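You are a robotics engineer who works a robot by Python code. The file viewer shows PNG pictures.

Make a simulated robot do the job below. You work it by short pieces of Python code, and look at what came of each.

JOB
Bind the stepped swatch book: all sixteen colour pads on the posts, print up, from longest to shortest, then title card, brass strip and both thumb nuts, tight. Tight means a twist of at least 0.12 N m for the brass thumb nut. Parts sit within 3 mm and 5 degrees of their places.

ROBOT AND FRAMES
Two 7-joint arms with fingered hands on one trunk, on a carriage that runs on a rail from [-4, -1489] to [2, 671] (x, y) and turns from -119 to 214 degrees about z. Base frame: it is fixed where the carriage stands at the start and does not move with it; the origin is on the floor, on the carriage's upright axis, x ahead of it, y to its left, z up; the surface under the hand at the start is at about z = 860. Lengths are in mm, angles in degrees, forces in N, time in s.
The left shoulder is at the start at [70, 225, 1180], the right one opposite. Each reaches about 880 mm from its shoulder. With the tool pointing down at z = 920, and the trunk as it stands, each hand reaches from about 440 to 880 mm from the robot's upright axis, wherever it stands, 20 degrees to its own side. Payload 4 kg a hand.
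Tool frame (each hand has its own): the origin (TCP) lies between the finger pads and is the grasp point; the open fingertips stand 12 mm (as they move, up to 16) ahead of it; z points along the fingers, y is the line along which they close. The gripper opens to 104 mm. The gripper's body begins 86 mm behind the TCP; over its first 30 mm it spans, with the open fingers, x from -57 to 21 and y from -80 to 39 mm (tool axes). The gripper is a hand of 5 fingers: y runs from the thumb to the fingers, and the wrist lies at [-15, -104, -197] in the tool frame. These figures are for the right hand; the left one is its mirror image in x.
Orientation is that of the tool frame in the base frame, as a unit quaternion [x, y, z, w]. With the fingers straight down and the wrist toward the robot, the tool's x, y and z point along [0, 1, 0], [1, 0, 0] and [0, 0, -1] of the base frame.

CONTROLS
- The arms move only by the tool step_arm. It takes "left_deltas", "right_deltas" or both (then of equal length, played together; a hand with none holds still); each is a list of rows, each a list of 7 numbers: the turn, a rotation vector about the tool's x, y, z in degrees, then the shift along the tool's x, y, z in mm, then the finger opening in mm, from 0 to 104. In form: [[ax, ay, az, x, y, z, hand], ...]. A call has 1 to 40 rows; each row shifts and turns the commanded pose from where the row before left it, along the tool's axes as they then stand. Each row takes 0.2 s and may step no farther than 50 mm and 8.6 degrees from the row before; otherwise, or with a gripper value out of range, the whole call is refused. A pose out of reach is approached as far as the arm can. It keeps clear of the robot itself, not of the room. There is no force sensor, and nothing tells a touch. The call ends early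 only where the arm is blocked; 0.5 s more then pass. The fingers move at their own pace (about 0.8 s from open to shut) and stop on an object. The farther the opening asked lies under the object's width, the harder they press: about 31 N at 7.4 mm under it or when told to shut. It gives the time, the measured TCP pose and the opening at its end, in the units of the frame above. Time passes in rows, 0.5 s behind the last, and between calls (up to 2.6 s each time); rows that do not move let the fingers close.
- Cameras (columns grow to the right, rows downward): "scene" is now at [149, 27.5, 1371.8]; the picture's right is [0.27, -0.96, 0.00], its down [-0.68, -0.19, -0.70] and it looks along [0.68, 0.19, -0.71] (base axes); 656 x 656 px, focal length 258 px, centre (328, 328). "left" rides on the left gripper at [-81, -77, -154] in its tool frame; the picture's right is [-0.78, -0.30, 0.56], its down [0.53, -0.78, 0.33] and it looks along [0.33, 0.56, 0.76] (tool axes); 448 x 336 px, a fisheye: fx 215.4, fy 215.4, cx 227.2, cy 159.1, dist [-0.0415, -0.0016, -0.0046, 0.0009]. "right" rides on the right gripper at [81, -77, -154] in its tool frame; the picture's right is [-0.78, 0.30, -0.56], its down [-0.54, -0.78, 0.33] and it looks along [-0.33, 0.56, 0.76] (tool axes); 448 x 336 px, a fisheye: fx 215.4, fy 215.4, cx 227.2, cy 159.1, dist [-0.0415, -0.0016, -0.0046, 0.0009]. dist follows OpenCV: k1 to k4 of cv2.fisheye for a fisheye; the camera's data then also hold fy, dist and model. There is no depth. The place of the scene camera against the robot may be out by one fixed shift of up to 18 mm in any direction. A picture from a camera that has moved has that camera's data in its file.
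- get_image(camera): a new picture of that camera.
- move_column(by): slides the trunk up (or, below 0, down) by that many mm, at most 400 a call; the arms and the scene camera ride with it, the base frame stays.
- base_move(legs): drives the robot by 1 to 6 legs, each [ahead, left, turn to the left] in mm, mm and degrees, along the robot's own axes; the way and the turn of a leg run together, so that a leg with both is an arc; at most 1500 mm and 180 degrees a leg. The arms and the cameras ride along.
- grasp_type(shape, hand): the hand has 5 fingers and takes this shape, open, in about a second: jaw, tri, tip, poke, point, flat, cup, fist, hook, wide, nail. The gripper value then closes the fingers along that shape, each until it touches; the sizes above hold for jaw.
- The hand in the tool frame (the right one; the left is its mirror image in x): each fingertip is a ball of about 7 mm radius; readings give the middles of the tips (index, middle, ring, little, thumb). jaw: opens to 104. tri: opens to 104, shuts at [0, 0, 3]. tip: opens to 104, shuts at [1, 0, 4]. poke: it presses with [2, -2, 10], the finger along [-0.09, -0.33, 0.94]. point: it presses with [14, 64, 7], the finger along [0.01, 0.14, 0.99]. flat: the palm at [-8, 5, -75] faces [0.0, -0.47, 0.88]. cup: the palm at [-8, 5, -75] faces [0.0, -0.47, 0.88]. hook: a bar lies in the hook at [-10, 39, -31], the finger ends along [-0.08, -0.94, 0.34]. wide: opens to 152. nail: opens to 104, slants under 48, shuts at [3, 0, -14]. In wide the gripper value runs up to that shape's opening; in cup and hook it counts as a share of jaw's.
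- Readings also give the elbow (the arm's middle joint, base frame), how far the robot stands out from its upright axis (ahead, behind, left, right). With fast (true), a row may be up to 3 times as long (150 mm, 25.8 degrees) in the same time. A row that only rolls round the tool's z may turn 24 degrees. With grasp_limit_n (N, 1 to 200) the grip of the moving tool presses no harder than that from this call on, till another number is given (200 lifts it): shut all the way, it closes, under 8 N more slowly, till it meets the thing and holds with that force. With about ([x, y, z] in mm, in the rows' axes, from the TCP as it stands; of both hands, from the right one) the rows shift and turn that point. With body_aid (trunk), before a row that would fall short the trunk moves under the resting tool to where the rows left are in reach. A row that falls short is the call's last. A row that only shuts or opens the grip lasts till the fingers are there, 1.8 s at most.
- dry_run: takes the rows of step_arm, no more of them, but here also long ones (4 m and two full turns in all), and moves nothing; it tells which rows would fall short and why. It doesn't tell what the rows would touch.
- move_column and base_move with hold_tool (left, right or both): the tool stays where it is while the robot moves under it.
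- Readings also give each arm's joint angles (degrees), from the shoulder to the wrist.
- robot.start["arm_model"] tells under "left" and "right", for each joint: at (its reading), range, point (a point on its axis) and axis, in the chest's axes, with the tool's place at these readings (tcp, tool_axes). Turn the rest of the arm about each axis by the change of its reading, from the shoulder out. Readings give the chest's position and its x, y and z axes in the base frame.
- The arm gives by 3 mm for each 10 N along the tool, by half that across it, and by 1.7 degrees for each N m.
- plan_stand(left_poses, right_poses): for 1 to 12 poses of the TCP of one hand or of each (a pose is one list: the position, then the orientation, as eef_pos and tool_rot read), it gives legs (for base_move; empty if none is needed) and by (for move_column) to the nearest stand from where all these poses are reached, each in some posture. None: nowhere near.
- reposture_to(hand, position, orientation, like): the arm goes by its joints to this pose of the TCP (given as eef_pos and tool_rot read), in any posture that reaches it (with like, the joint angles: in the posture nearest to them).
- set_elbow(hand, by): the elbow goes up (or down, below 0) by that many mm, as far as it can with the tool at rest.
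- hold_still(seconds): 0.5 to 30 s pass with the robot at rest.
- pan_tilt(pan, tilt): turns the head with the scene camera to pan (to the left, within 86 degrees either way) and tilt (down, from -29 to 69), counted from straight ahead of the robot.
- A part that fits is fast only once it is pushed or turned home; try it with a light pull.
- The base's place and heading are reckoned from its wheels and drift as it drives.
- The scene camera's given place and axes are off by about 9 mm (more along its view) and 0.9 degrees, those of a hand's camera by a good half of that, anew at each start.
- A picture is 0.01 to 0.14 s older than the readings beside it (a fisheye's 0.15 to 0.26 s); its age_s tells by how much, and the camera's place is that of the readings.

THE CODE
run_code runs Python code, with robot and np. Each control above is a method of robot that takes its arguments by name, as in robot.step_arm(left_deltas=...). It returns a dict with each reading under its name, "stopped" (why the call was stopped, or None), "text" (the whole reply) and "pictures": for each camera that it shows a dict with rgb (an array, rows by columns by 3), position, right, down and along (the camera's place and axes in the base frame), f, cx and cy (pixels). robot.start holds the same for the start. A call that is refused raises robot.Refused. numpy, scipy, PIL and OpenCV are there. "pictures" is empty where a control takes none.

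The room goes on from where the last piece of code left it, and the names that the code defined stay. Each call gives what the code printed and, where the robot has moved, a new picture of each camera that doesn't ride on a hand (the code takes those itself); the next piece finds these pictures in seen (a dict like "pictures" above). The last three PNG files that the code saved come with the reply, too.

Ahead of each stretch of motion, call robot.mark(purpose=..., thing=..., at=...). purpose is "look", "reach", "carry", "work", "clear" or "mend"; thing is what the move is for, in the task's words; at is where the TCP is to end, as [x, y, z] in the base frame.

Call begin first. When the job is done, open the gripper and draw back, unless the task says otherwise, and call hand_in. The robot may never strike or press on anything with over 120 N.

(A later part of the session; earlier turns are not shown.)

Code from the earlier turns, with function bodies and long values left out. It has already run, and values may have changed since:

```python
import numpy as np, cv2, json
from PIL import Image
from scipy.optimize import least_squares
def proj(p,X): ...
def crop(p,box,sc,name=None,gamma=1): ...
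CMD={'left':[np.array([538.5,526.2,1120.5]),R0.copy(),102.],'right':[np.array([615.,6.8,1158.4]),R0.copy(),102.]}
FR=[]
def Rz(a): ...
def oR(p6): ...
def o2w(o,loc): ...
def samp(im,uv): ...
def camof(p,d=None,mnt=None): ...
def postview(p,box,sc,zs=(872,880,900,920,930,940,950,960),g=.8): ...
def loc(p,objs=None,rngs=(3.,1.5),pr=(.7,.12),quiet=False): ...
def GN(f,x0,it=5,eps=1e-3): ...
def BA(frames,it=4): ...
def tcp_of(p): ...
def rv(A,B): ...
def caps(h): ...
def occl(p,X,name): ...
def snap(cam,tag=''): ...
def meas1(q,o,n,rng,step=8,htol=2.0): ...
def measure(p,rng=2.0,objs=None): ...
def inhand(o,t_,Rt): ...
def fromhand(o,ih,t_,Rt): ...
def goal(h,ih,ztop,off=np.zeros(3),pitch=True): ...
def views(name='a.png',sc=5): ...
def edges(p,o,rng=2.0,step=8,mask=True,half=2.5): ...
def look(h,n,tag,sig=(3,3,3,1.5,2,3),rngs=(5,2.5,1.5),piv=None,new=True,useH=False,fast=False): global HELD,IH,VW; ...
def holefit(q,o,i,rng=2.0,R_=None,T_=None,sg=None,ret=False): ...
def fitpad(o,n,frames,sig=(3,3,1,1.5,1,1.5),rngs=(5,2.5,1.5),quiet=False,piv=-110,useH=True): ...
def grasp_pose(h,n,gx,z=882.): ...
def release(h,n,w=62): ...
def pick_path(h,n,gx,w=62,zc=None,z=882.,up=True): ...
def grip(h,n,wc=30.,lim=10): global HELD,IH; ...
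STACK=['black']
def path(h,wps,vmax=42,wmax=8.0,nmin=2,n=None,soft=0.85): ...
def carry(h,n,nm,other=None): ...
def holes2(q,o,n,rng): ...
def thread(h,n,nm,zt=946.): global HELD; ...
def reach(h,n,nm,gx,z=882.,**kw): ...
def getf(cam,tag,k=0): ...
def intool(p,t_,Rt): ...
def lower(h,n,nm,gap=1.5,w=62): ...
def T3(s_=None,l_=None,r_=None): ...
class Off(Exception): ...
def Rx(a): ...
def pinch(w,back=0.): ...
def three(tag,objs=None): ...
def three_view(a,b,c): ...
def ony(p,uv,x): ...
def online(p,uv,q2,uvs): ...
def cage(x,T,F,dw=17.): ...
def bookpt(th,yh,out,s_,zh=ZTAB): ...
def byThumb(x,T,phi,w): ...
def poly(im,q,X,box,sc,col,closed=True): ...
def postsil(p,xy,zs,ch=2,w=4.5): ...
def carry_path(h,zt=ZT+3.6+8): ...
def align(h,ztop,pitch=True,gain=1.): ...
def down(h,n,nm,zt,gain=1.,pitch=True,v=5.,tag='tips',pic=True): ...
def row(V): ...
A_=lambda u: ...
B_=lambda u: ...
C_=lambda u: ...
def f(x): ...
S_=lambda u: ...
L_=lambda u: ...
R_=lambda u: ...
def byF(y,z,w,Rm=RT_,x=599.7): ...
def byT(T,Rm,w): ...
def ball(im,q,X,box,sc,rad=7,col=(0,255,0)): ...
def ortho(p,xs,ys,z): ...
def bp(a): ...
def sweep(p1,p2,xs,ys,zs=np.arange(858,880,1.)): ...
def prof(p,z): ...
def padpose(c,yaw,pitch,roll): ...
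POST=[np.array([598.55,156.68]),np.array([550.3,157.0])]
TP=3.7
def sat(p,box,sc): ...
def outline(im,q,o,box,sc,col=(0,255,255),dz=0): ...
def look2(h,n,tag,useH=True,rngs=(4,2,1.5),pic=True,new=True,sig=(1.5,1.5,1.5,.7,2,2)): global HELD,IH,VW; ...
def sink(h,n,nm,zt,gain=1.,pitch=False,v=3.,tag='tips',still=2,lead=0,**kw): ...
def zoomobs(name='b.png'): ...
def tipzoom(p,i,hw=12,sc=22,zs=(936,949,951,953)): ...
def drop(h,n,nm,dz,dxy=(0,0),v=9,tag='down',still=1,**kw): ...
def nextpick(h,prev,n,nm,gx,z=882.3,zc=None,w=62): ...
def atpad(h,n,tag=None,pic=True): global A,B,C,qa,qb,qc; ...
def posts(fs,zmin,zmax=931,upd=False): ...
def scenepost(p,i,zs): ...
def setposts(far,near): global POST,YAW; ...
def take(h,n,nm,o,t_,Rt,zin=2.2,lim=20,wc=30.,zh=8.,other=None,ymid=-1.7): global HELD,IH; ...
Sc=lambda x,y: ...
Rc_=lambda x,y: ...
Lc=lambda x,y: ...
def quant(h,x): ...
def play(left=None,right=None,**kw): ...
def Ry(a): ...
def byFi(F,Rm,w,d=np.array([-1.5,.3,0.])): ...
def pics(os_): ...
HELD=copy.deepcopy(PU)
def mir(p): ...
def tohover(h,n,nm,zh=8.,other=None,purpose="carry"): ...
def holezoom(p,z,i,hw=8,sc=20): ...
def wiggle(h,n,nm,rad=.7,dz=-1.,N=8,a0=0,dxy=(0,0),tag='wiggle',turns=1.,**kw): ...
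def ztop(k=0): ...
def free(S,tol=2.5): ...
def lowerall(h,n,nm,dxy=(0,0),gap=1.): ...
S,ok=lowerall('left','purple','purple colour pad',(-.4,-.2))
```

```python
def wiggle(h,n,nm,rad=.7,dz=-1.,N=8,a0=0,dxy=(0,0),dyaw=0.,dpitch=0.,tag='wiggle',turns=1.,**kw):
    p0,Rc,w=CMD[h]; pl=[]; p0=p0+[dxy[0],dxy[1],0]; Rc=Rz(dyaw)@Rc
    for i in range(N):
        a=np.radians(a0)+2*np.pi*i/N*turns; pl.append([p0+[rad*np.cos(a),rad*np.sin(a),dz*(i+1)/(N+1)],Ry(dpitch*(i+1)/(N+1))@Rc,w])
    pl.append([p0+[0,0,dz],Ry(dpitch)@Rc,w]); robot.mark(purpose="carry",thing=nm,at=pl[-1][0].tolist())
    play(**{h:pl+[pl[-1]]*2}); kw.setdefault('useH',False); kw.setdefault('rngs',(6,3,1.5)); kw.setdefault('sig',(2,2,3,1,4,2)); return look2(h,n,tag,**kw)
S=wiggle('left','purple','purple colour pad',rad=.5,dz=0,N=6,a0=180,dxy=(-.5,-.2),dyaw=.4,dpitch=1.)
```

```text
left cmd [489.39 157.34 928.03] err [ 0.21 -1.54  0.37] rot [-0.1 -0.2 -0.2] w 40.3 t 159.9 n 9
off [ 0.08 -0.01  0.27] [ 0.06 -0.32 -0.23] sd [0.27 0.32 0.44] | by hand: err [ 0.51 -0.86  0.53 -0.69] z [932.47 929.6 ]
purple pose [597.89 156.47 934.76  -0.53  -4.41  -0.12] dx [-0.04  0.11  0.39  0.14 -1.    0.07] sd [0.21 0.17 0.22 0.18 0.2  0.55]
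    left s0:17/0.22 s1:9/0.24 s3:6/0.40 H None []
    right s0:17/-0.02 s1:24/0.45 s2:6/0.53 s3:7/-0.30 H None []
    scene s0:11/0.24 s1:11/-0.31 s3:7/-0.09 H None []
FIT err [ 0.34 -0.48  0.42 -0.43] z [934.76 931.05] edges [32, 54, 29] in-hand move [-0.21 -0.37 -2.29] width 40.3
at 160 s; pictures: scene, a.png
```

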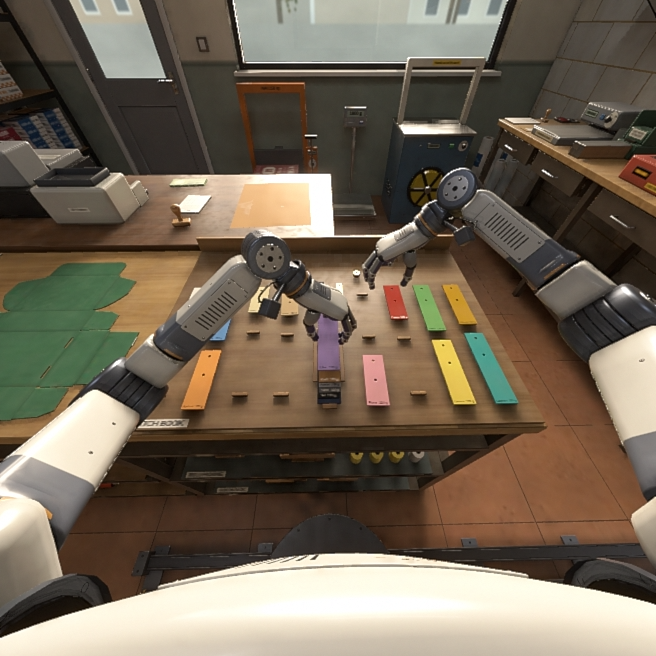

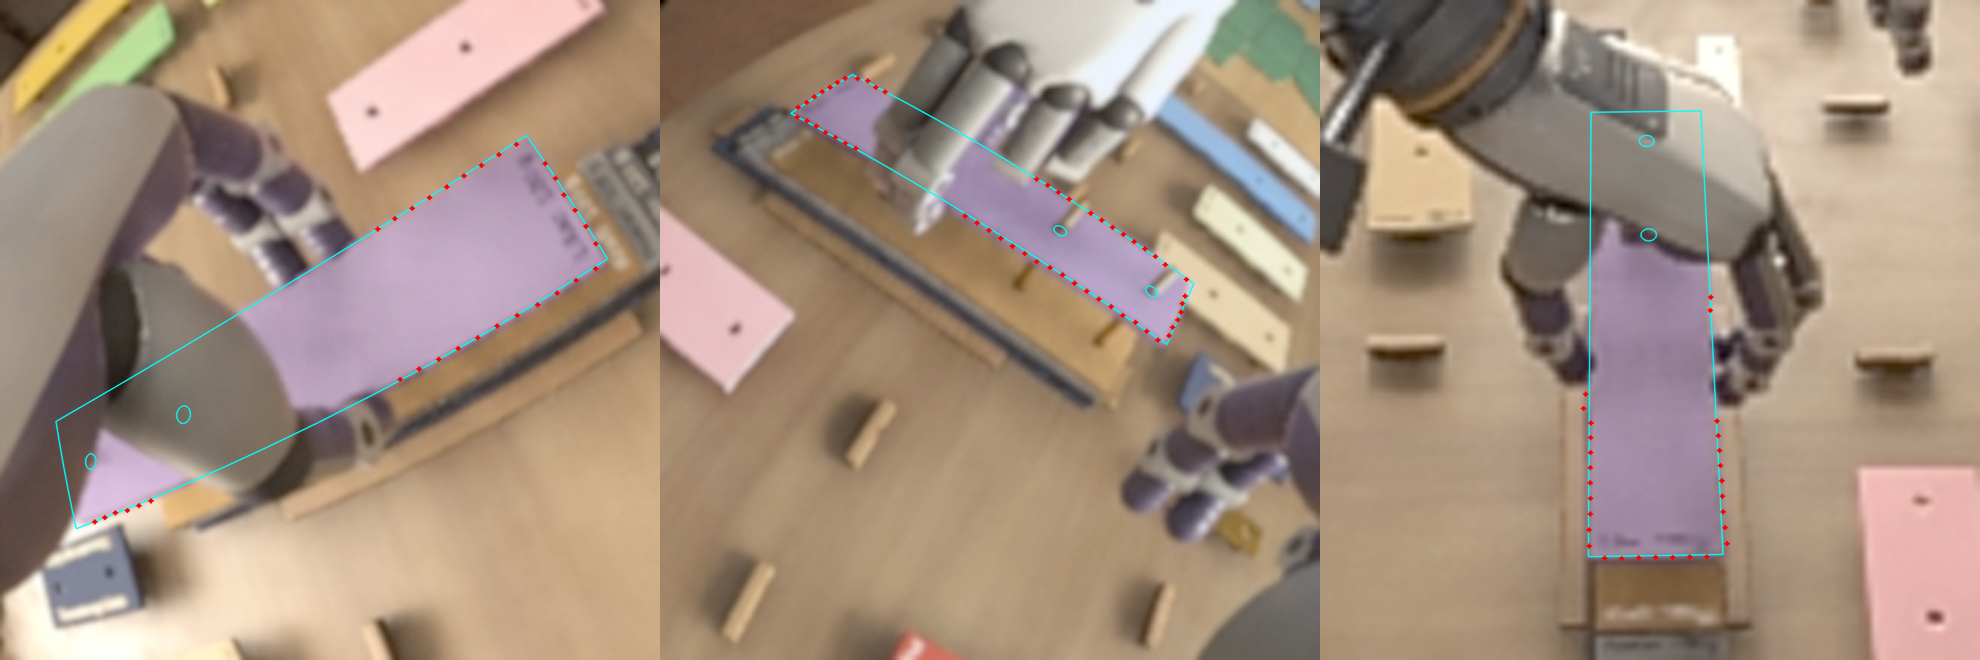

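```python
p0,Rc,w=CMD['left']; Rn=Rz(.15)@Rc
pl=[[p0+[-.2,.2,1.5],Rn,w],[p0+[-.7,.6,3],Rn,w],[p0+[-.9,.7,3],Rn,w]]
robot.mark(purpose="mend",thing="purple colour pad",at=pl[-1][0].tolist())
play(left=pl+[pl[-1]]*2); S=look2('left','purple','unload',useH=False,rngs=(6,3,1.5),sig=(2,2,3,1,4,2),pic=False); zoomobs()
```

```text
left cmd [488.49 158.04 931.03] err [ 1.21 -1.14  0.57] rot [-0.1  -0.2  -0.35] w 40.3 t 161.1 n 5
off [ 0.61 -0.26  0.25] [ 0.09 -0.24 -0.43] sd [0.28 0.32 0.44] | by hand: err [-0.02 -0.12  0.06 -0.03] z [937.6  933.95]
purple pose [598.03 156.   935.36  -0.95  -3.07  -0.12] dx [ 0.36 -0.14  0.14 -0.36  1.26 -0.03] sd [0.21 0.17 0.22 0.17 0.2  0.55]
    left s0:19/0.32 s1:9/0.24 s3:6/0.36 H None []
    right s0:17/0.01 s1:24/0.48 s2:4/0.68 s3:6/-0.30 H None []
    scene s0:11/0.37 s1:10/-0.61 s3:7/-0.22 H None []
FIT err [ 0.48 -0.95  0.49 -0.55] z [935.36 932.77] edges [34, 51, 28] in-hand move [0.56 0.81 2.23] width 40.3
at 161 s; pictures: scene, b.png
```

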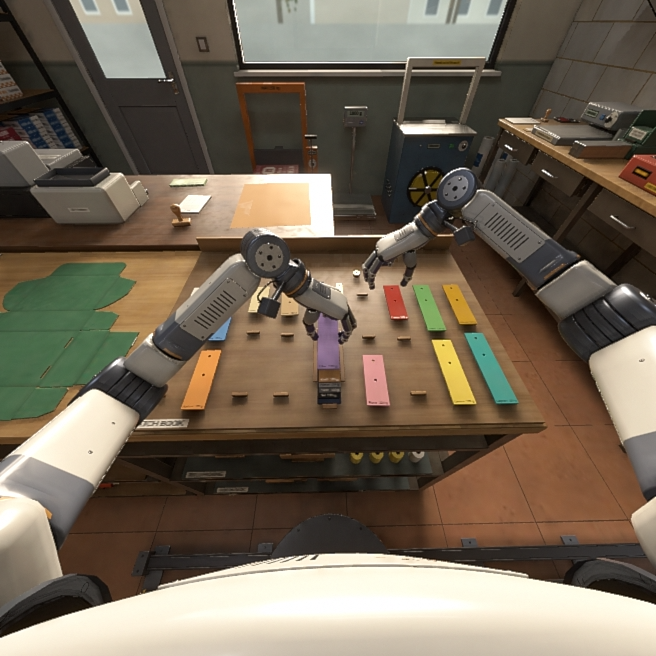

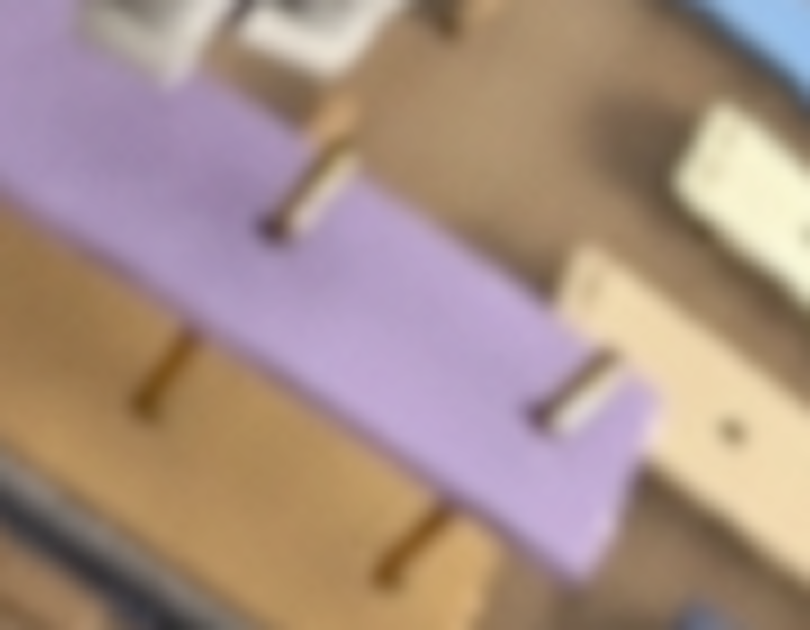

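```python
def lastf(c,t): return [p for p in FR if p['cam']==c and p['tag']==t][-1]
def shift(p1,p2,X,hw=5):
    """image shift of the patch round world point X between two registered pictures, in px (p2 minus p1)"""
    q1,q2=camof(p1),camof(p2); g=np.arange(-hw,hw+.1,.5); U=np.stack(np.meshgrid(g,g),-1); u1,u2=proj(q1,X),proj(q2,X)
    def nz(a): a=np.log(a+8); return a-a.mean((0,1))
    a=nz(samp(p1['imf'],u1+U)); o_=least_squares(lambda x:(nz(samp(p2['imf'],u2+U+x))-a).ravel(),[0,0],diff_step=None,x_scale=1,method='trf',jac='3-point')
    J=np.stack([proj(q2,np.array(X)+e)-u2 for e in np.eye(3)[:2]],1); return np.linalg.solve(J,o_.x),np.sqrt(np.mean(o_.fun**2))
ref=lastf('right','hover')
for t in('tips','enter','wiggle','down2','unload'):
    p=lastf('right',t); print(t,[shift(ref,p,X,4) for X in (np.r_[POST[0],890],np.r_[POST[1],890],[612,132,870.])])
Image.fromarray(np.hstack([postview(p,(190,85,290,165),8,zs=(888,931,951)) for p in (ref,VW[1])])).save('a.png')
```

```text
tips [(array([-0.1 ,  0.01]), np.float32(0.011756142)), (array([-0.26,  0.01]), np.float32(0.011835256)), (array([-0.14, -0.02]), np.float32(0.011023545))]
enter [(array([-0.08, -0.17]), np.float32(0.019972349)), (array([-0.4 ,  0.32]), np.float32(0.022294141)), (array([-0.05, -0.45]), np.float32(0.07237112))]
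wiggle [(array([-0.32, -0.72]), np.float32(0.040174596)), (array([-0.71, -0.69]), np.float32(0.04734371)), (array([-0.43, -0.58]), np.float32(0.02617942))]
down2 [(array([-0.26, -0.61]), np.float32(0.026524868)), (array([-0.5 , -0.58]), np.float32(0.0380919)), (array([-0.56, -0.81]), np.float32(0.018904174))]
unload [(array([-0.12, -0.69]), np.float32(0.05145543)), (array([-0.48, -0.7 ]), np.float32(0.033179417)), (array([-0.17, -0.89]), np.float32(0.053648345))]
at 161 s; pictures: a.png
```

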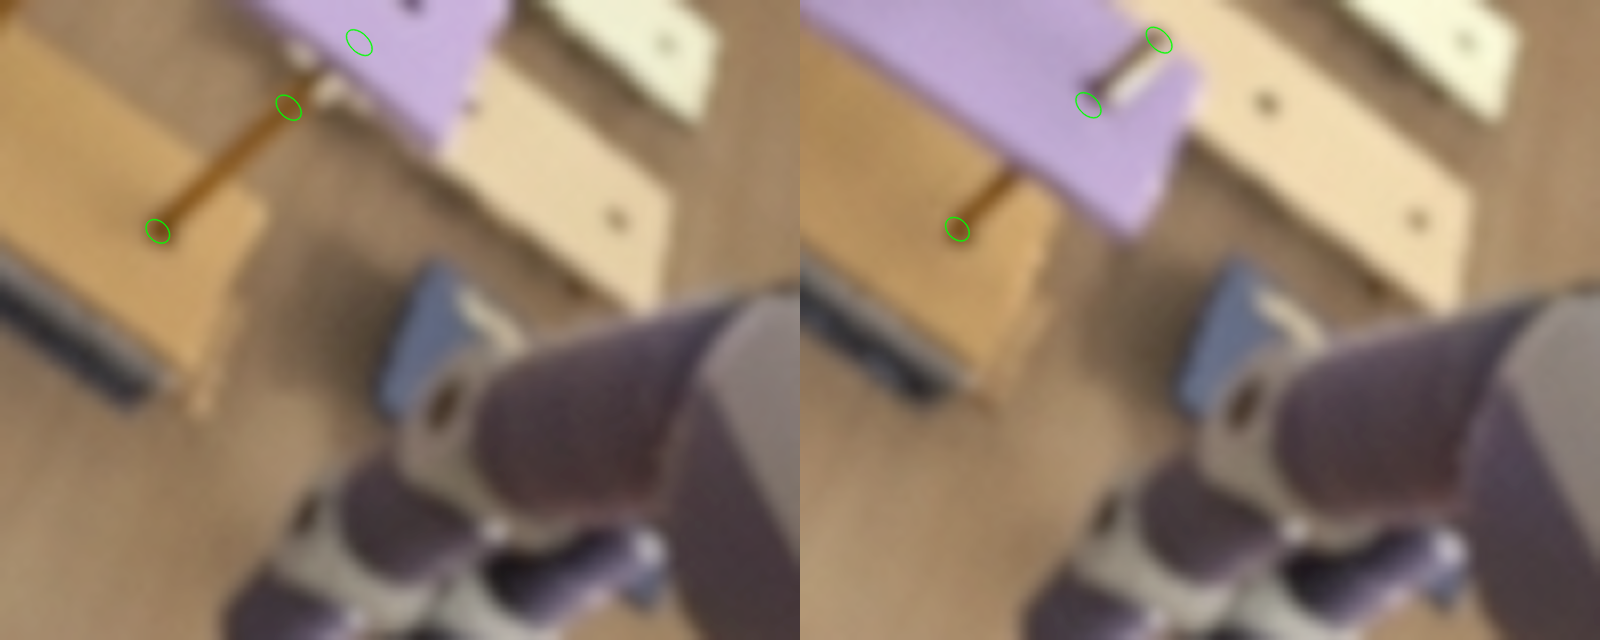

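```python
setposts(POST[0]+[-.25,-.7],POST[1]+[-.35,-.7])
p0,Rc,w=CMD['left']; Rn=Ry(2.5)@Rc
pl=[[p0+[0,0,3],Rc,w],[p0+[-.2,0,6],Ry(1.2)@Rc,w],[p0+[-.4,0,8.5],Rn,w]]
robot.mark(purpose="mend",thing="purple colour pad",at=pl[-1][0].tolist())
play(left=pl+[pl[-1]]*2); S=look2('left','purple','unload2',useH=False,rngs=(6,3,1.5),sig=(2,2,3,1,4,2),pic=False); zoomobs()
print([shift(ref,VW[1],X,4) for X in (np.r_[POST[0],890],np.r_[POST[1],890],[612,132,870.])])
```

```text
POST [array([597.3 , 156.25]), array([548.95, 156.65])] yaw -0.4739977034771598
left cmd [488.09 158.04 939.53] err [ 1.61 -0.14 -0.13] rot [ 0.18 -0.18  0.33] w 39.5 t 162.2 n 5
off [ 0.74 -0.13  0.33] [ 0.19 -0.34  0.1 ] sd [0.28 0.31 0.44] | by hand: err [0.55 0.9  0.59 0.85] z [939.37 938.8 ]
purple pose [597.77 156.34 935.08  -0.83   1.52   0.12] dx [-0.04 -0.02 -0.13 -0.42  2.19  0.16] sd [0.23 0.22 0.26 0.26 0.24 0.55]
    left s0:13/0.41 s1:8/0.23 s3:5/0.52 H None []
    right s0:17/0.04 s1:22/0.44 s2:7/0.56 s3:4/-0.17 H None []
    scene s0:12/0.22 s1:11/-0.08 s3:7/0.05 H None []
FIT err [0.47 0.09 0.53 0.39] z [935.08 936.35] edges [26, 50, 30] in-hand move [0.18 0.82 4.29] width 39.5
[(array([-0.16, -0.67]), np.float32(0.058074854)), (array([-0.57,  0.05]), np.float32(0.03132865)), (array([-0.36, -0.98]), np.float32(0.05614175))]
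at 162 s; pictures: scene, b.png
```

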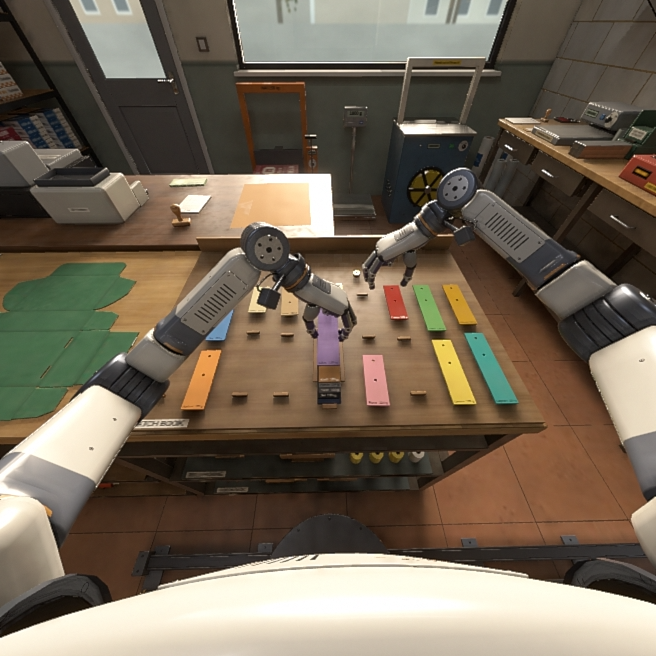

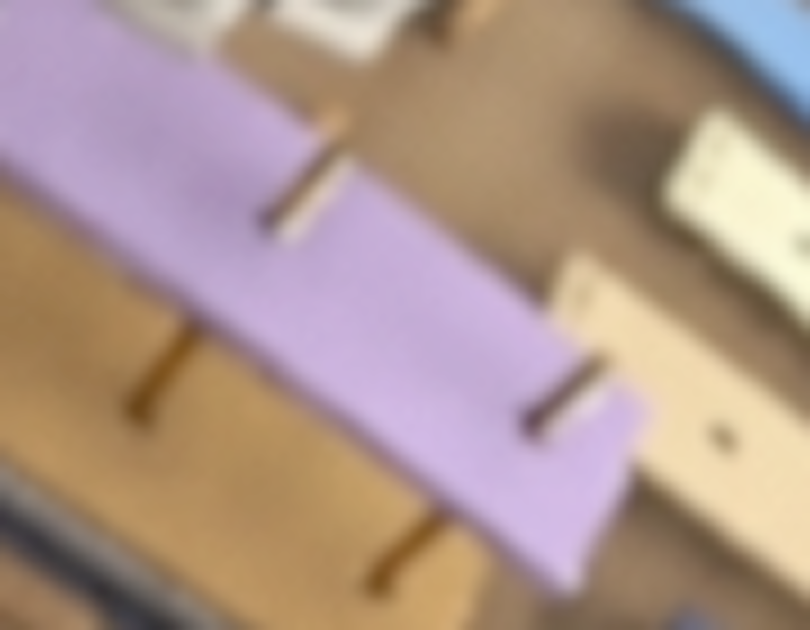

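```python
p0,Rc,w=CMD['left']
pl=[[p0+[1.1,-.2,0],Rc,w],[p0+[2.2,-.4,0],Rc,w]]
robot.mark(purpose="mend",thing="purple colour pad",at=pl[-1][0].tolist())
play(left=pl+[pl[-1]]*2); S=look2('left','purple','relieve',useH=False,rngs=(6,3,1.5),sig=(2,2,3,1,4,2),pic=False); zoomobs()
print([shift(ref,VW[1],X,4) for X in (np.r_[POST[0],890],np.r_[POST[1],890],[612,132,870.])])
```

```text
left cmd [490.29 157.64 939.53] err [-0.99 -1.04 -0.13] rot [ 0.18 -0.18  0.22] w 39.3 t 163.1 n 4
off [-0.6   0.04  0.43] [ 0.09 -0.25  0.03] sd [0.29 0.31 0.46] | by hand: err [ 1.31 -0.29  1.38  0.08] z [935.01 936.36]
purple pose [597.98 157.66 934.24  -0.34   2.    -0.48] dx [-0.62  0.61 -0.02  0.57  0.39 -0.5 ] sd [0.22 0.2  0.23 0.21 0.2  0.53]
    left s0:14/0.46 s1:9/0.31 s3:4/0.32 H None []
    right s0:18/0.03 s1:24/0.40 s2:7/0.35 s3:3/-0.24 H None []
    scene s0:11/0.50 s1:12/-0.13 s3:7/0.13 H None []
FIT err [0.68 1.41 0.75 1.29] z [934.24 935.92] edges [27, 52, 30] in-hand move [-0.64 -1.68  0.81] width 39.3
[(array([-0.19, -0.42]), np.float32(0.052550085)), (array([-0.53, -0.14]), np.float32(0.034339286)), (array([-0.75, -0.19]), np.float32(0.02836655))]
at 163 s; pictures: scene, b.png
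```

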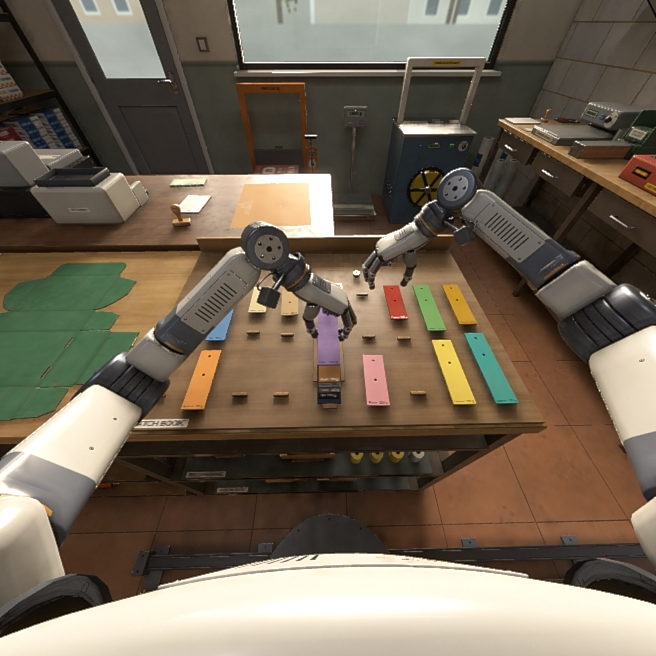

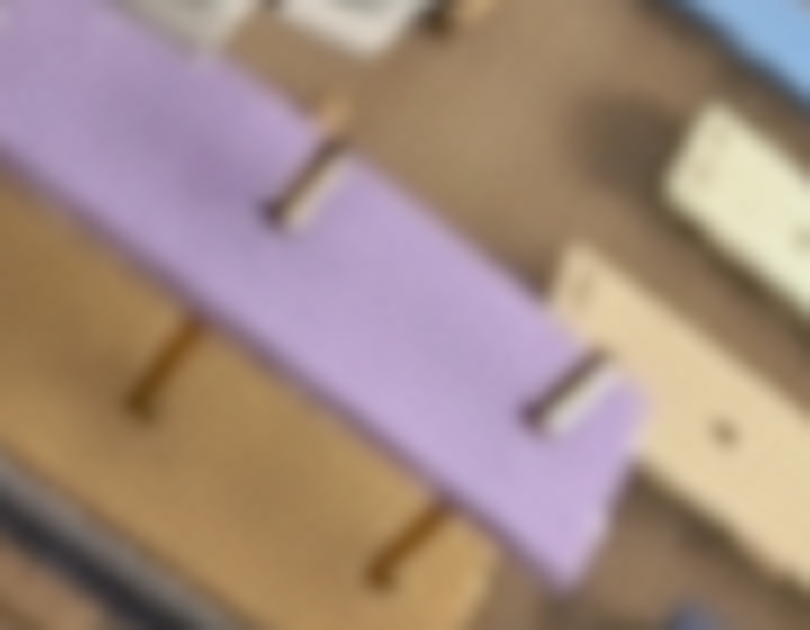

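```python
S=drop('left','purple','purple colour pad',-5,v=2,still=2,pic=False,sig=(2,2,3,1,4,2)); zoomobs()
```

```text
left cmd [490.29 157.64 934.53] err [-1.99  0.16  0.57] rot [ 0.18 -0.18  0.33] w 39.3 t 164.2 n 5
off [-0.85  0.13  0.89] [ 0.19 -0.27  0.05] sd [0.28 0.3  0.44] | by hand: err [0.44 1.56 0.5  1.42] z [929.74 931.41]
purple pose [597.68 157.95 934.43  -0.02  -0.75  -0.61] dx [-0.11 -0.41 -0.47  0.29 -2.72 -0.23] sd [0.24 0.23 0.25 0.25 0.23 0.54]
    left s0:12/0.34 s1:9/0.19 s3:4/0.50 H None []
    right s0:17/-0.00 s1:24/0.44 s2:7/0.39 s3:4/-0.13 H None []
    scene s0:11/0.51 s1:11/-0.07 s3:7/-0.15 H None []
FIT err [0.38 1.7  0.42 1.31] z [934.43 933.8 ] edges [25, 52, 29] in-hand move [-0.33 -0.15 -4.67] width 39.3
at 164 s; pictures: scene, b.png
```

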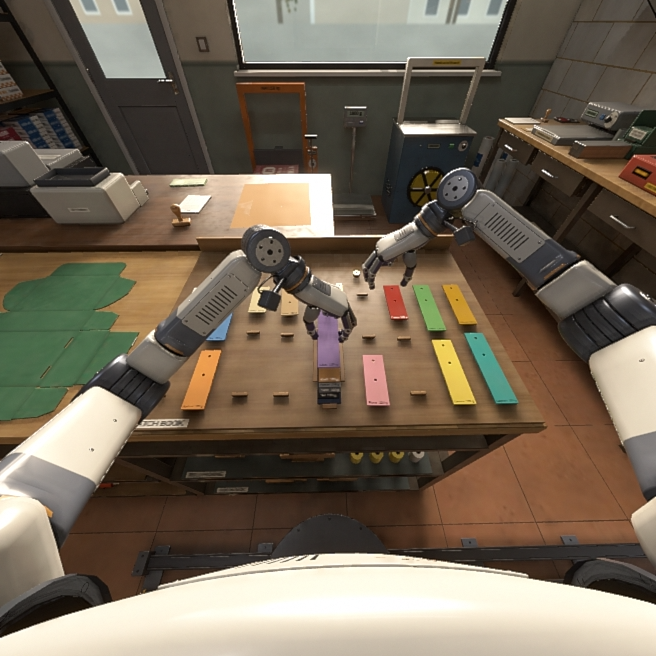

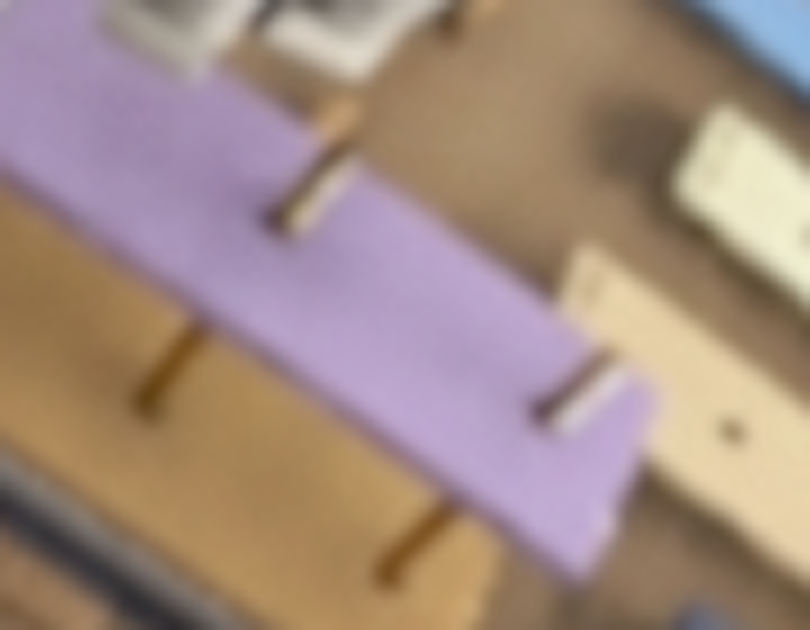

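```python
p0,Rc,w=CMD['left']
pl=[[p0+[.2,0,4],Rc,w],[p0+[.6,-.2,7.5],Rc,w],[p0+[.9,-.3,9],Rc,w]]
robot.mark(purpose="mend",thing="purple colour pad",at=pl[-1][0].tolist())
play(left=pl+[pl[-1]]*2); S=look2('left','purple','free',useH=False,rngs=(6,3,1.5),sig=(2,2,3,1,4,2),pic=False); zoomobs()
print([shift(ref,VW[1],X,4)[0] for X in (np.r_[POST[0],890],np.r_[POST[1],890],[612,132,870.])])
# where each post stands in its hole, seen from the observer
fr=[lastf('right',t) for t in('wiggle','down2','unload2','relieve','down','free')]; zz=[948.7,934.8,935,934.5,934.4,S['z'][0]]
Image.fromarray(np.vstack([np.hstack([holezoom(p,z+3,i,8,20) for p,z in zip(fr,zz)]) for i in(0,1)])).save('a.png')
```

```text
left cmd [491.19 157.34 943.53] err [-0.89 -1.14  1.67] rot [ 0.18 -0.18  0.22] w 39.3 t 165.3 n 5
off [-1.03 -0.04  1.02] [ 0.2  -0.16  0.06] sd [0.28 0.31 0.44] | by hand: err [1.1  1.25 1.14 0.86] z [943.35 942.81]
purple pose [597.95 157.73 933.94   0.25   4.27  -0.5 ] dx [-0.15 -0.25 -0.14  0.25  4.91  0.11] sd [0.27 0.23 0.27 0.26 0.23 0.54]
    left s0:12/0.32 s1:8/0.21 s3:3/0.58 H None []
    right s0:17/-0.02 s1:21/0.37 s2:7/0.47 s3:1/-0.05 H None []
    scene s0:11/0.35 s1:8/-0.09 s3:6/0.29 H None []
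FIT err [0.65 1.48 0.82 0.87] z [933.94 937.54] edges [23, 46, 25] in-hand move [ 0.1  -0.2   9.42] width 39.3
[array([-0.22, -0.26]), array([-0.55, -0.22]), array([-1.21, -0.75])]
at 165 s; pictures: scene, b.png, a.png
```

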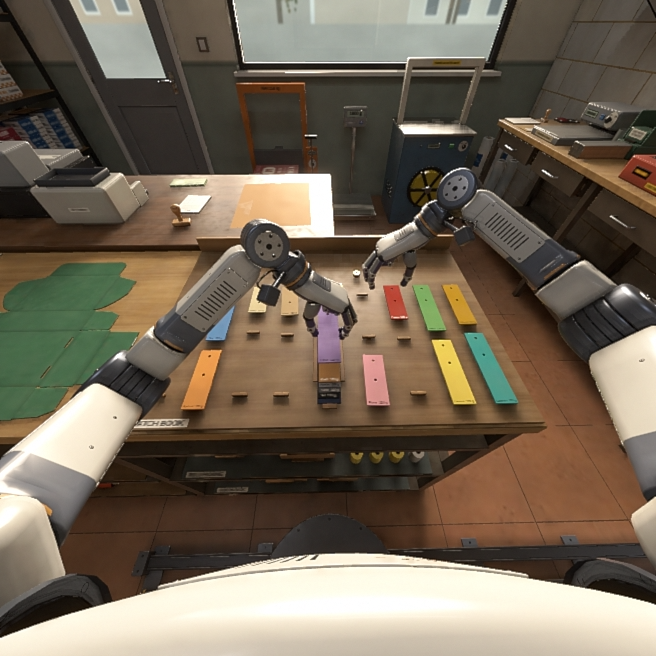

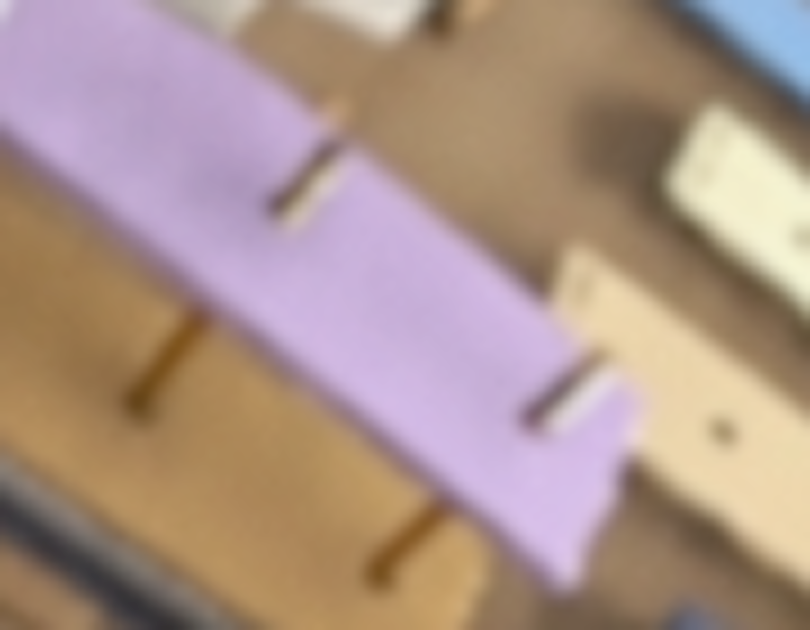

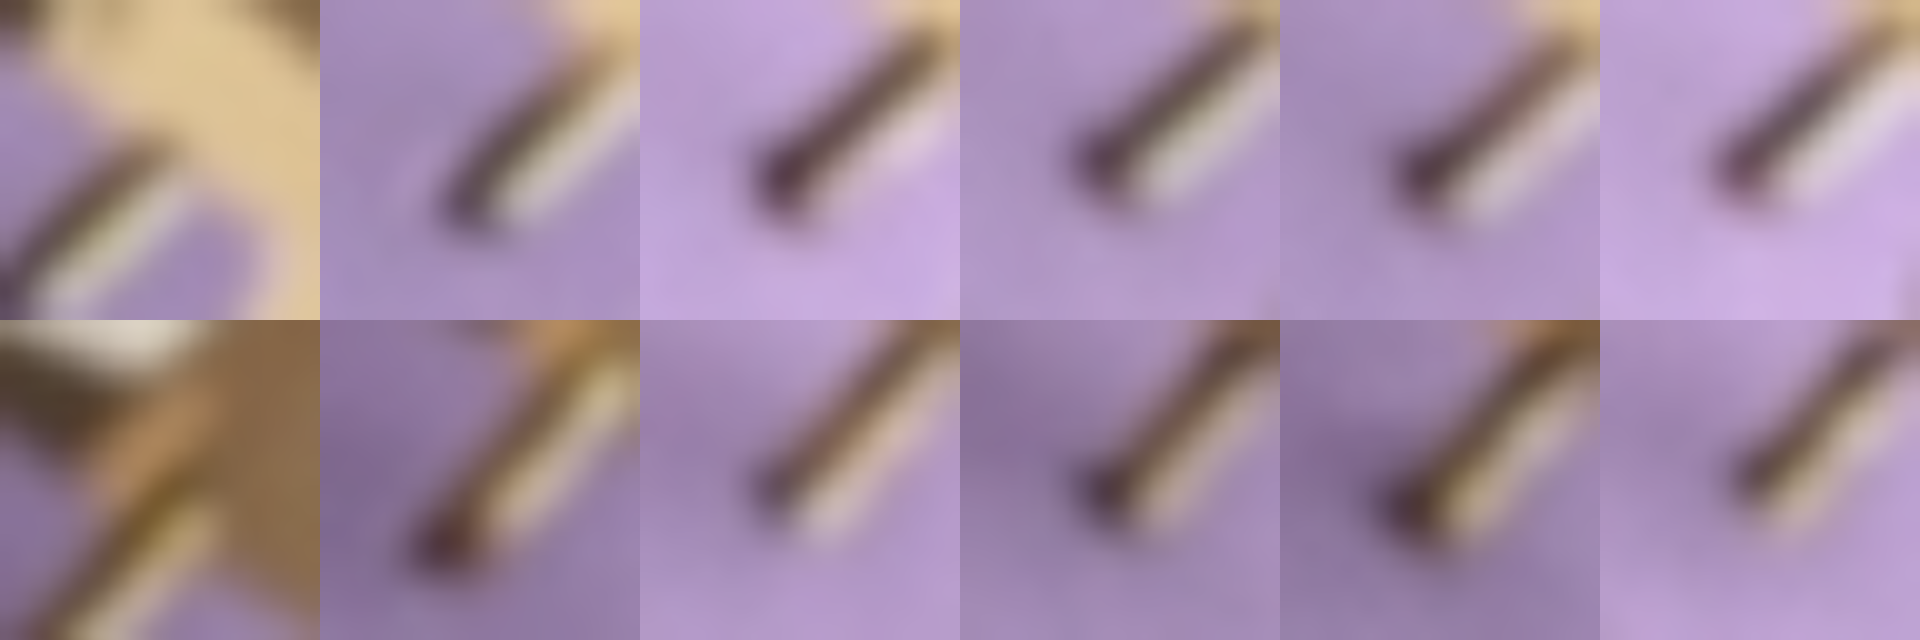

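```python
def nthf(c,t,k=-1): return [p for p in FR if p['cam']==c and p['tag']==t][k]
seq=[('tips',-1,955.6),('enter',-1,952.5),('wiggle',-2,948.7),('unload2',-1,935),('relieve',-1,934.5),('free',-1,934.)]
def hz(p,z,hw=12,sc=13):
    q=camof(p); u=np.round(proj(q,np.r_[597.5,156.8,z])).astype(int); box=(u[0]-hw,u[1]-hw,u[0]+hw,u[1]+hw); im=crop(p,box,sc); im2=im.copy()
    poly(im2,q,[[597.4,156.8,z],[597.4,156.8,951]],box,sc,(0,255,0),closed=False); return np.vstack([im,im2])
Image.fromarray(np.hstack([hz(nthf('left',t,k),z) for t,k,z in seq])).save('a.png')
r0=lastf('right','down2')
for t,k in(('wiggle',-1),('unload',-1),('unload2',-1),('relieve',-1),('down',-1),('free',-1)):
    print(t,[shift(r0,nthf('right',t,k),X,4)[0] for X in ([613.5,134,935.],[597,134,934.])])
print([(p['tag']) for p in FR if p['cam']=='right'][-12:])
```

```text
wiggle [array([-0.17,  0.09]), array([-0.13, -0.05])]
unload [array([-0.04,  0.3 ]), array([-0.29, -0.19])]
unload2 [array([-0.64, -1.53]), array([ 0.1 , -0.49])]
relieve [array([-0.53, -0.91]), array([0.24, 0.09])]
down [array([-0.33,  0.62]), array([-0.18,  0.34])]
free [array([-0.42, -2.01]), array([ 0.01, -0.41])]
['hover', 'tips', 'enter', 'wiggle', 'down', 'down2', 'wiggle', 'unload', 'unload2', 'relieve', 'down', 'free']
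at 165 s; pictures: a.png
```

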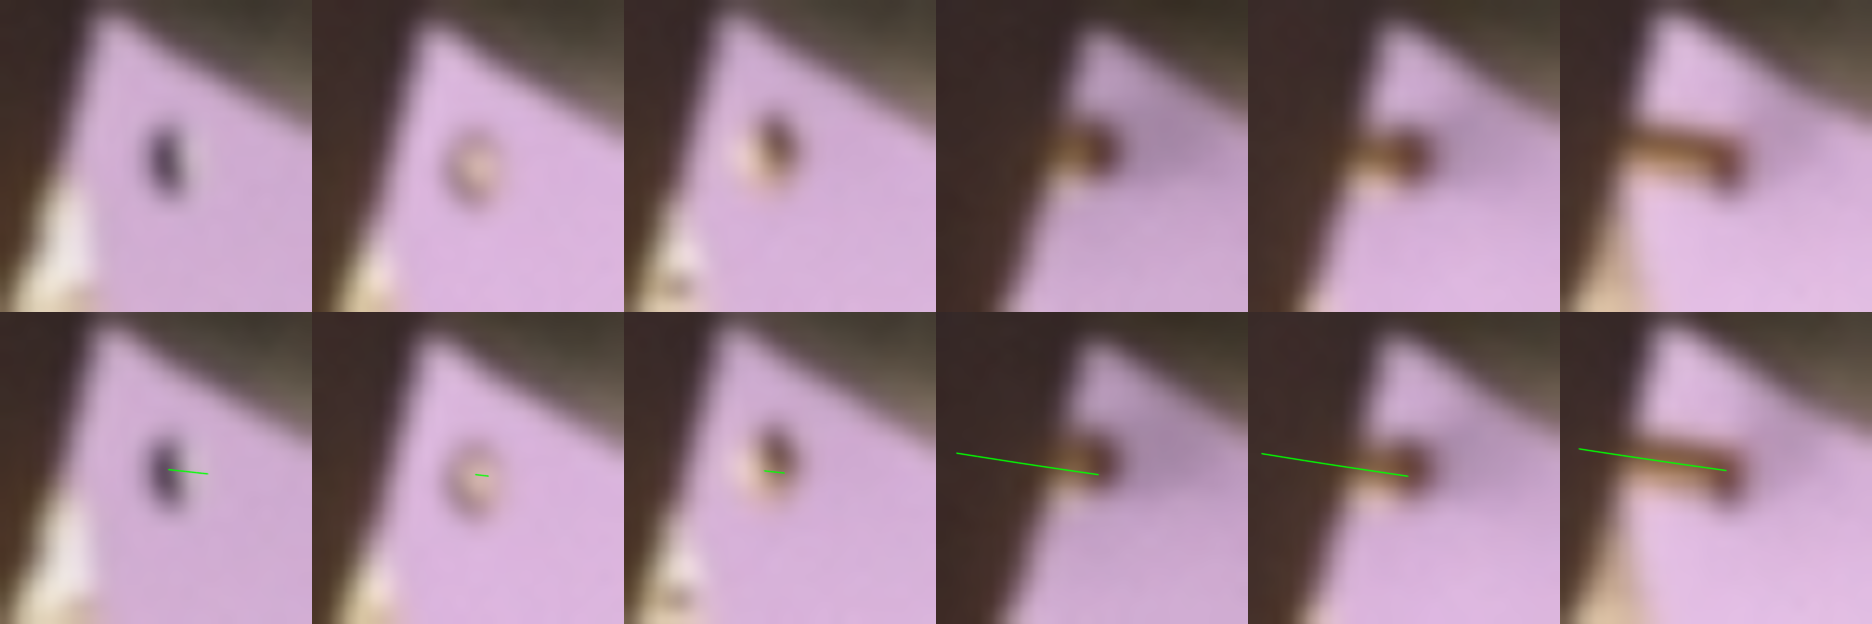

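```python
S=drop('left','purple','purple colour pad',-2,(.9,-.3),v=1,still=2,pic=False,sig=(2,2,3,1,4,2),tag='sweep'); zoomobs()
print([shift(ref,VW[1],X,4)[0] for X in (np.r_[POST[0],890],np.r_[POST[1],890],[612,132,870.])])
Image.fromarray(hz(VW[0],S['z'][0],12,20)).save('a.png')
```

```text
left cmd [492.09 157.04 941.53] err [-0.89  0.36  0.27] rot [ 0.18 -0.18  0.22] w 39.3 t 166.2 n 4
off [-0.85  0.08  0.62] [ 0.13 -0.2   0.02] sd [0.29 0.3  0.47] | by hand: err [1.74 1.21 1.9  0.64] z [931.6  935.17]
purple pose [598.79 158.19 933.75   0.6    3.27  -0.28] dx [-0.36 -0.02  0.33  0.4  -0.96  0.28] sd [0.27 0.25 0.27 0.29 0.25 0.54]
    left s0:11/0.67 s1:8/0.15 s3:3/0.66 H None []
    right s0:18/-0.01 s1:22/0.27 s2:7/0.51 s3:3/0.08 H None []
    scene s0:11/0.32 s1:8/-0.18 s3:7/-0.01 H None []
FIT err [1.49 1.94 1.61 1.03] z [933.75 936.51] edges [22, 50, 26] in-hand move [-0.4  -0.73 -2.13] width 39.3
[array([-0.15,  0.13]), array([-0.6 ,  0.12]), array([-0.51, -0.49])]
at 166 s; pictures: scene, b.png, a.png
```

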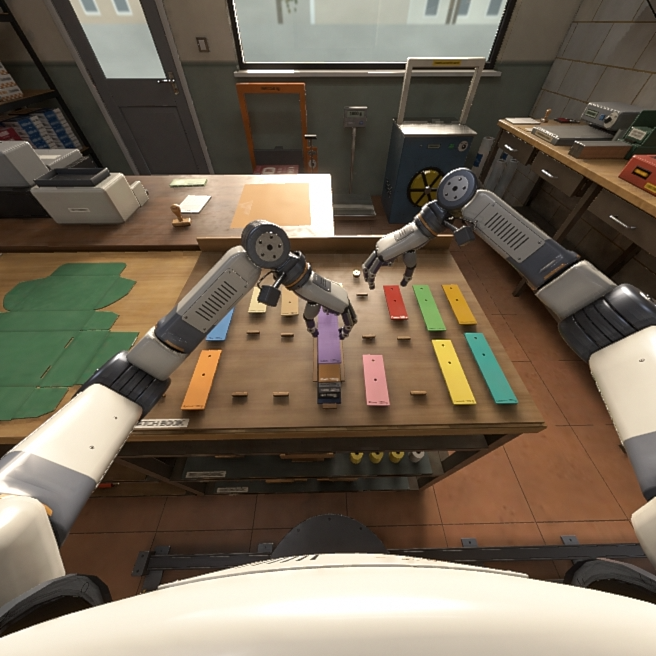

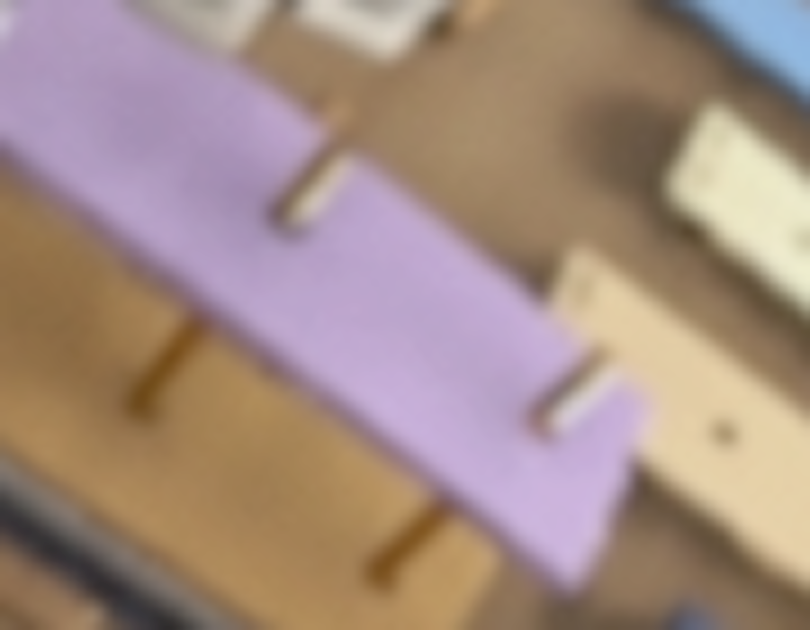

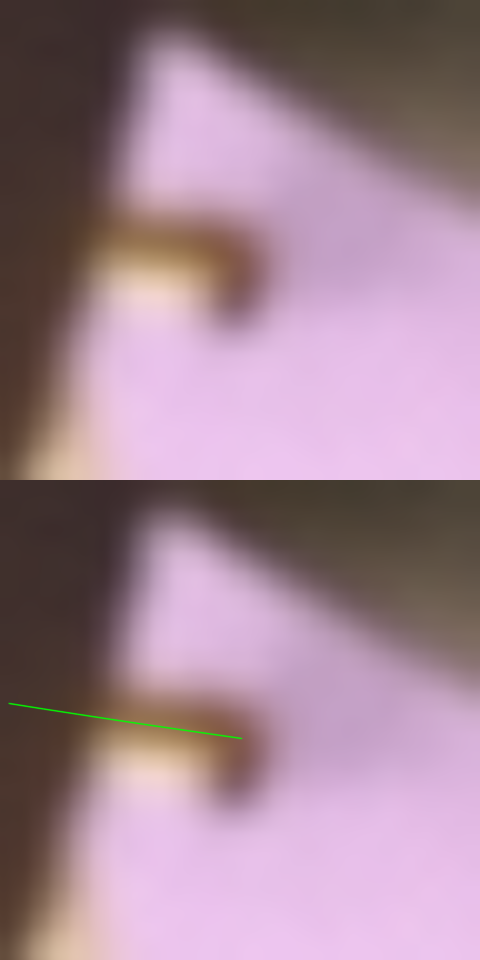

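```python
setposts((597.35,157.05),(548.95,157.45))
p0,Rc,w=CMD['left']
pl=[[p0+[-.1,.35,0],Rz(-.55)@Rc,w],[p0+[-.25,.7,0],Rz(-1.1)@Rc,w]]
robot.mark(purpose="mend",thing="purple colour pad",at=pl[-1][0].tolist())
play(left=pl+[pl[-1]]*2); S=look2('left','purple','centre',useH=False,rngs=(6,3,1.5),sig=(2,2,3,1,4,2),pic=False)
print([shift(ref,VW[1],X,4)[0] for X in (np.r_[POST[0],890],np.r_[POST[1],890],[612,132,870.])])
Image.fromarray(hz(VW[0],S['z'][0],12,20)).save('a.png')
```

```text
POST [array([597.35, 157.05]), array([548.95, 157.45])] yaw -0.4735080587348996
left cmd [491.84 157.74 941.53] err [-0.44 -0.64  0.87] rot [ 0.15 -0.06  0.28] w 38.9 t 167.1 n 4
off [-0.63  0.45  0.58] [ 0.22 -0.13  0.04] sd [0.28 0.3  0.44] | by hand: err [1.41 0.2  1.58 0.19] z [933.58 936.4 ]
purple pose [598.82 157.35 929.85  -0.23   5.04   0.05] dx [ 0.3  -0.34 -0.55  0.24  1.7   0.24] sd [0.31 0.24 0.27 0.28 0.25 0.54]
    left s0:12/0.14 s1:6/0.37 s3:2/0.59 H None []
    right s0:18/-0.03 s1:22/0.33 s2:7/0.25 s3:2/-0.04 H None []
    scene s0:11/0.50 s1:12/-0.15 s3:7/0.44 H None []
FIT err [1.47 0.3  1.75 0.1 ] z [929.85 934.09] edges [20, 49, 30] in-hand move [ 0.28 -0.1   3.72] width 38.9
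[array([-0.12, -0.08]), array([-0.66,  0.23]), array([-0.75, -0.16])]
at 167 s; pictures: scene, a.png
```

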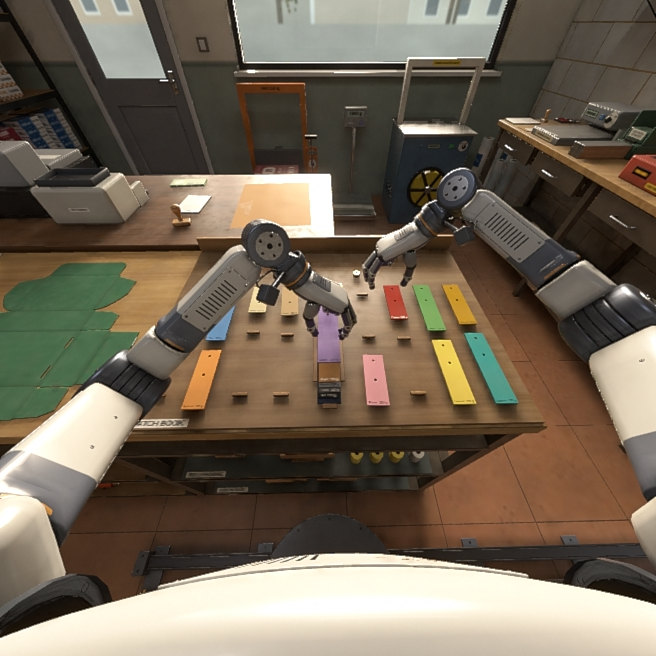

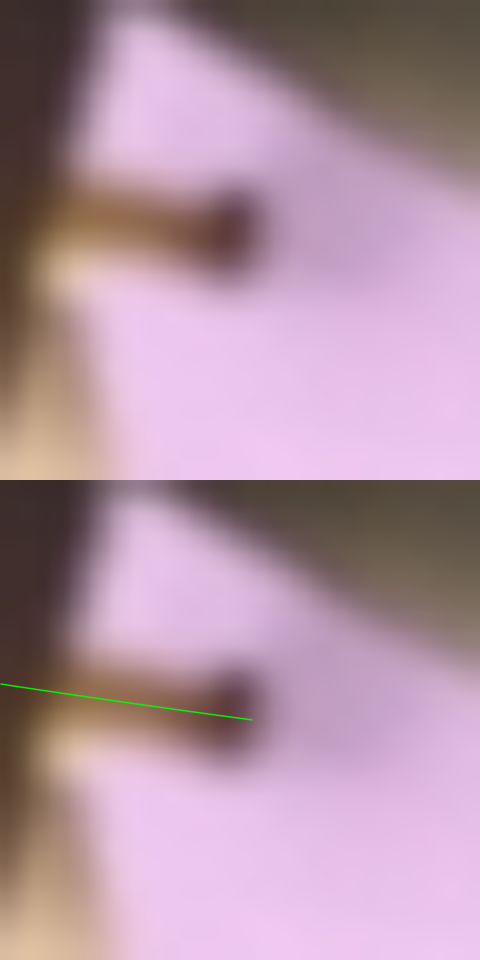

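```python
S=drop('left','purple','purple colour pad',-7,v=2.5,still=2,pic=False,sig=(2,2,3,1,4,2),tag='past')
```

```text
left cmd [491.84 157.74 934.53] err [-1.04  0.46  1.07] rot [ 0.15 -0.18  0.28] w 38.9 t 168.3 n 5
off [-0.5  -0.01  1.12] [ 0.19 -0.19  0.1 ] sd [0.28 0.3  0.45] | by hand: err [ 1.62 -0.05  1.88 -0.31] z [923.5 927.7]
purple pose [599.19 157.53 925.77   0.03   3.71   0.19] dx [ 0.05  0.14 -0.12  0.21 -1.27  0.17] sd [0.24 0.25 0.27 0.29 0.26 0.54]
    left s0:11/0.22 s1:7/0.20 s3:4/0.38 H None []
    right s0:18/-0.03 s1:23/0.26 s2:7/0.31 s3:2/-0.22 H None []
    scene s0:11/0.29 s1:11/0.06 s3:7/0.05 H None []
FIT err [1.84 0.48 2.03 0.06] z [925.77 928.9 ] edges [22, 50, 29] in-hand move [ 0.07 -0.55 -2.28] width 38.9
at 168 s; pictures: scene
```

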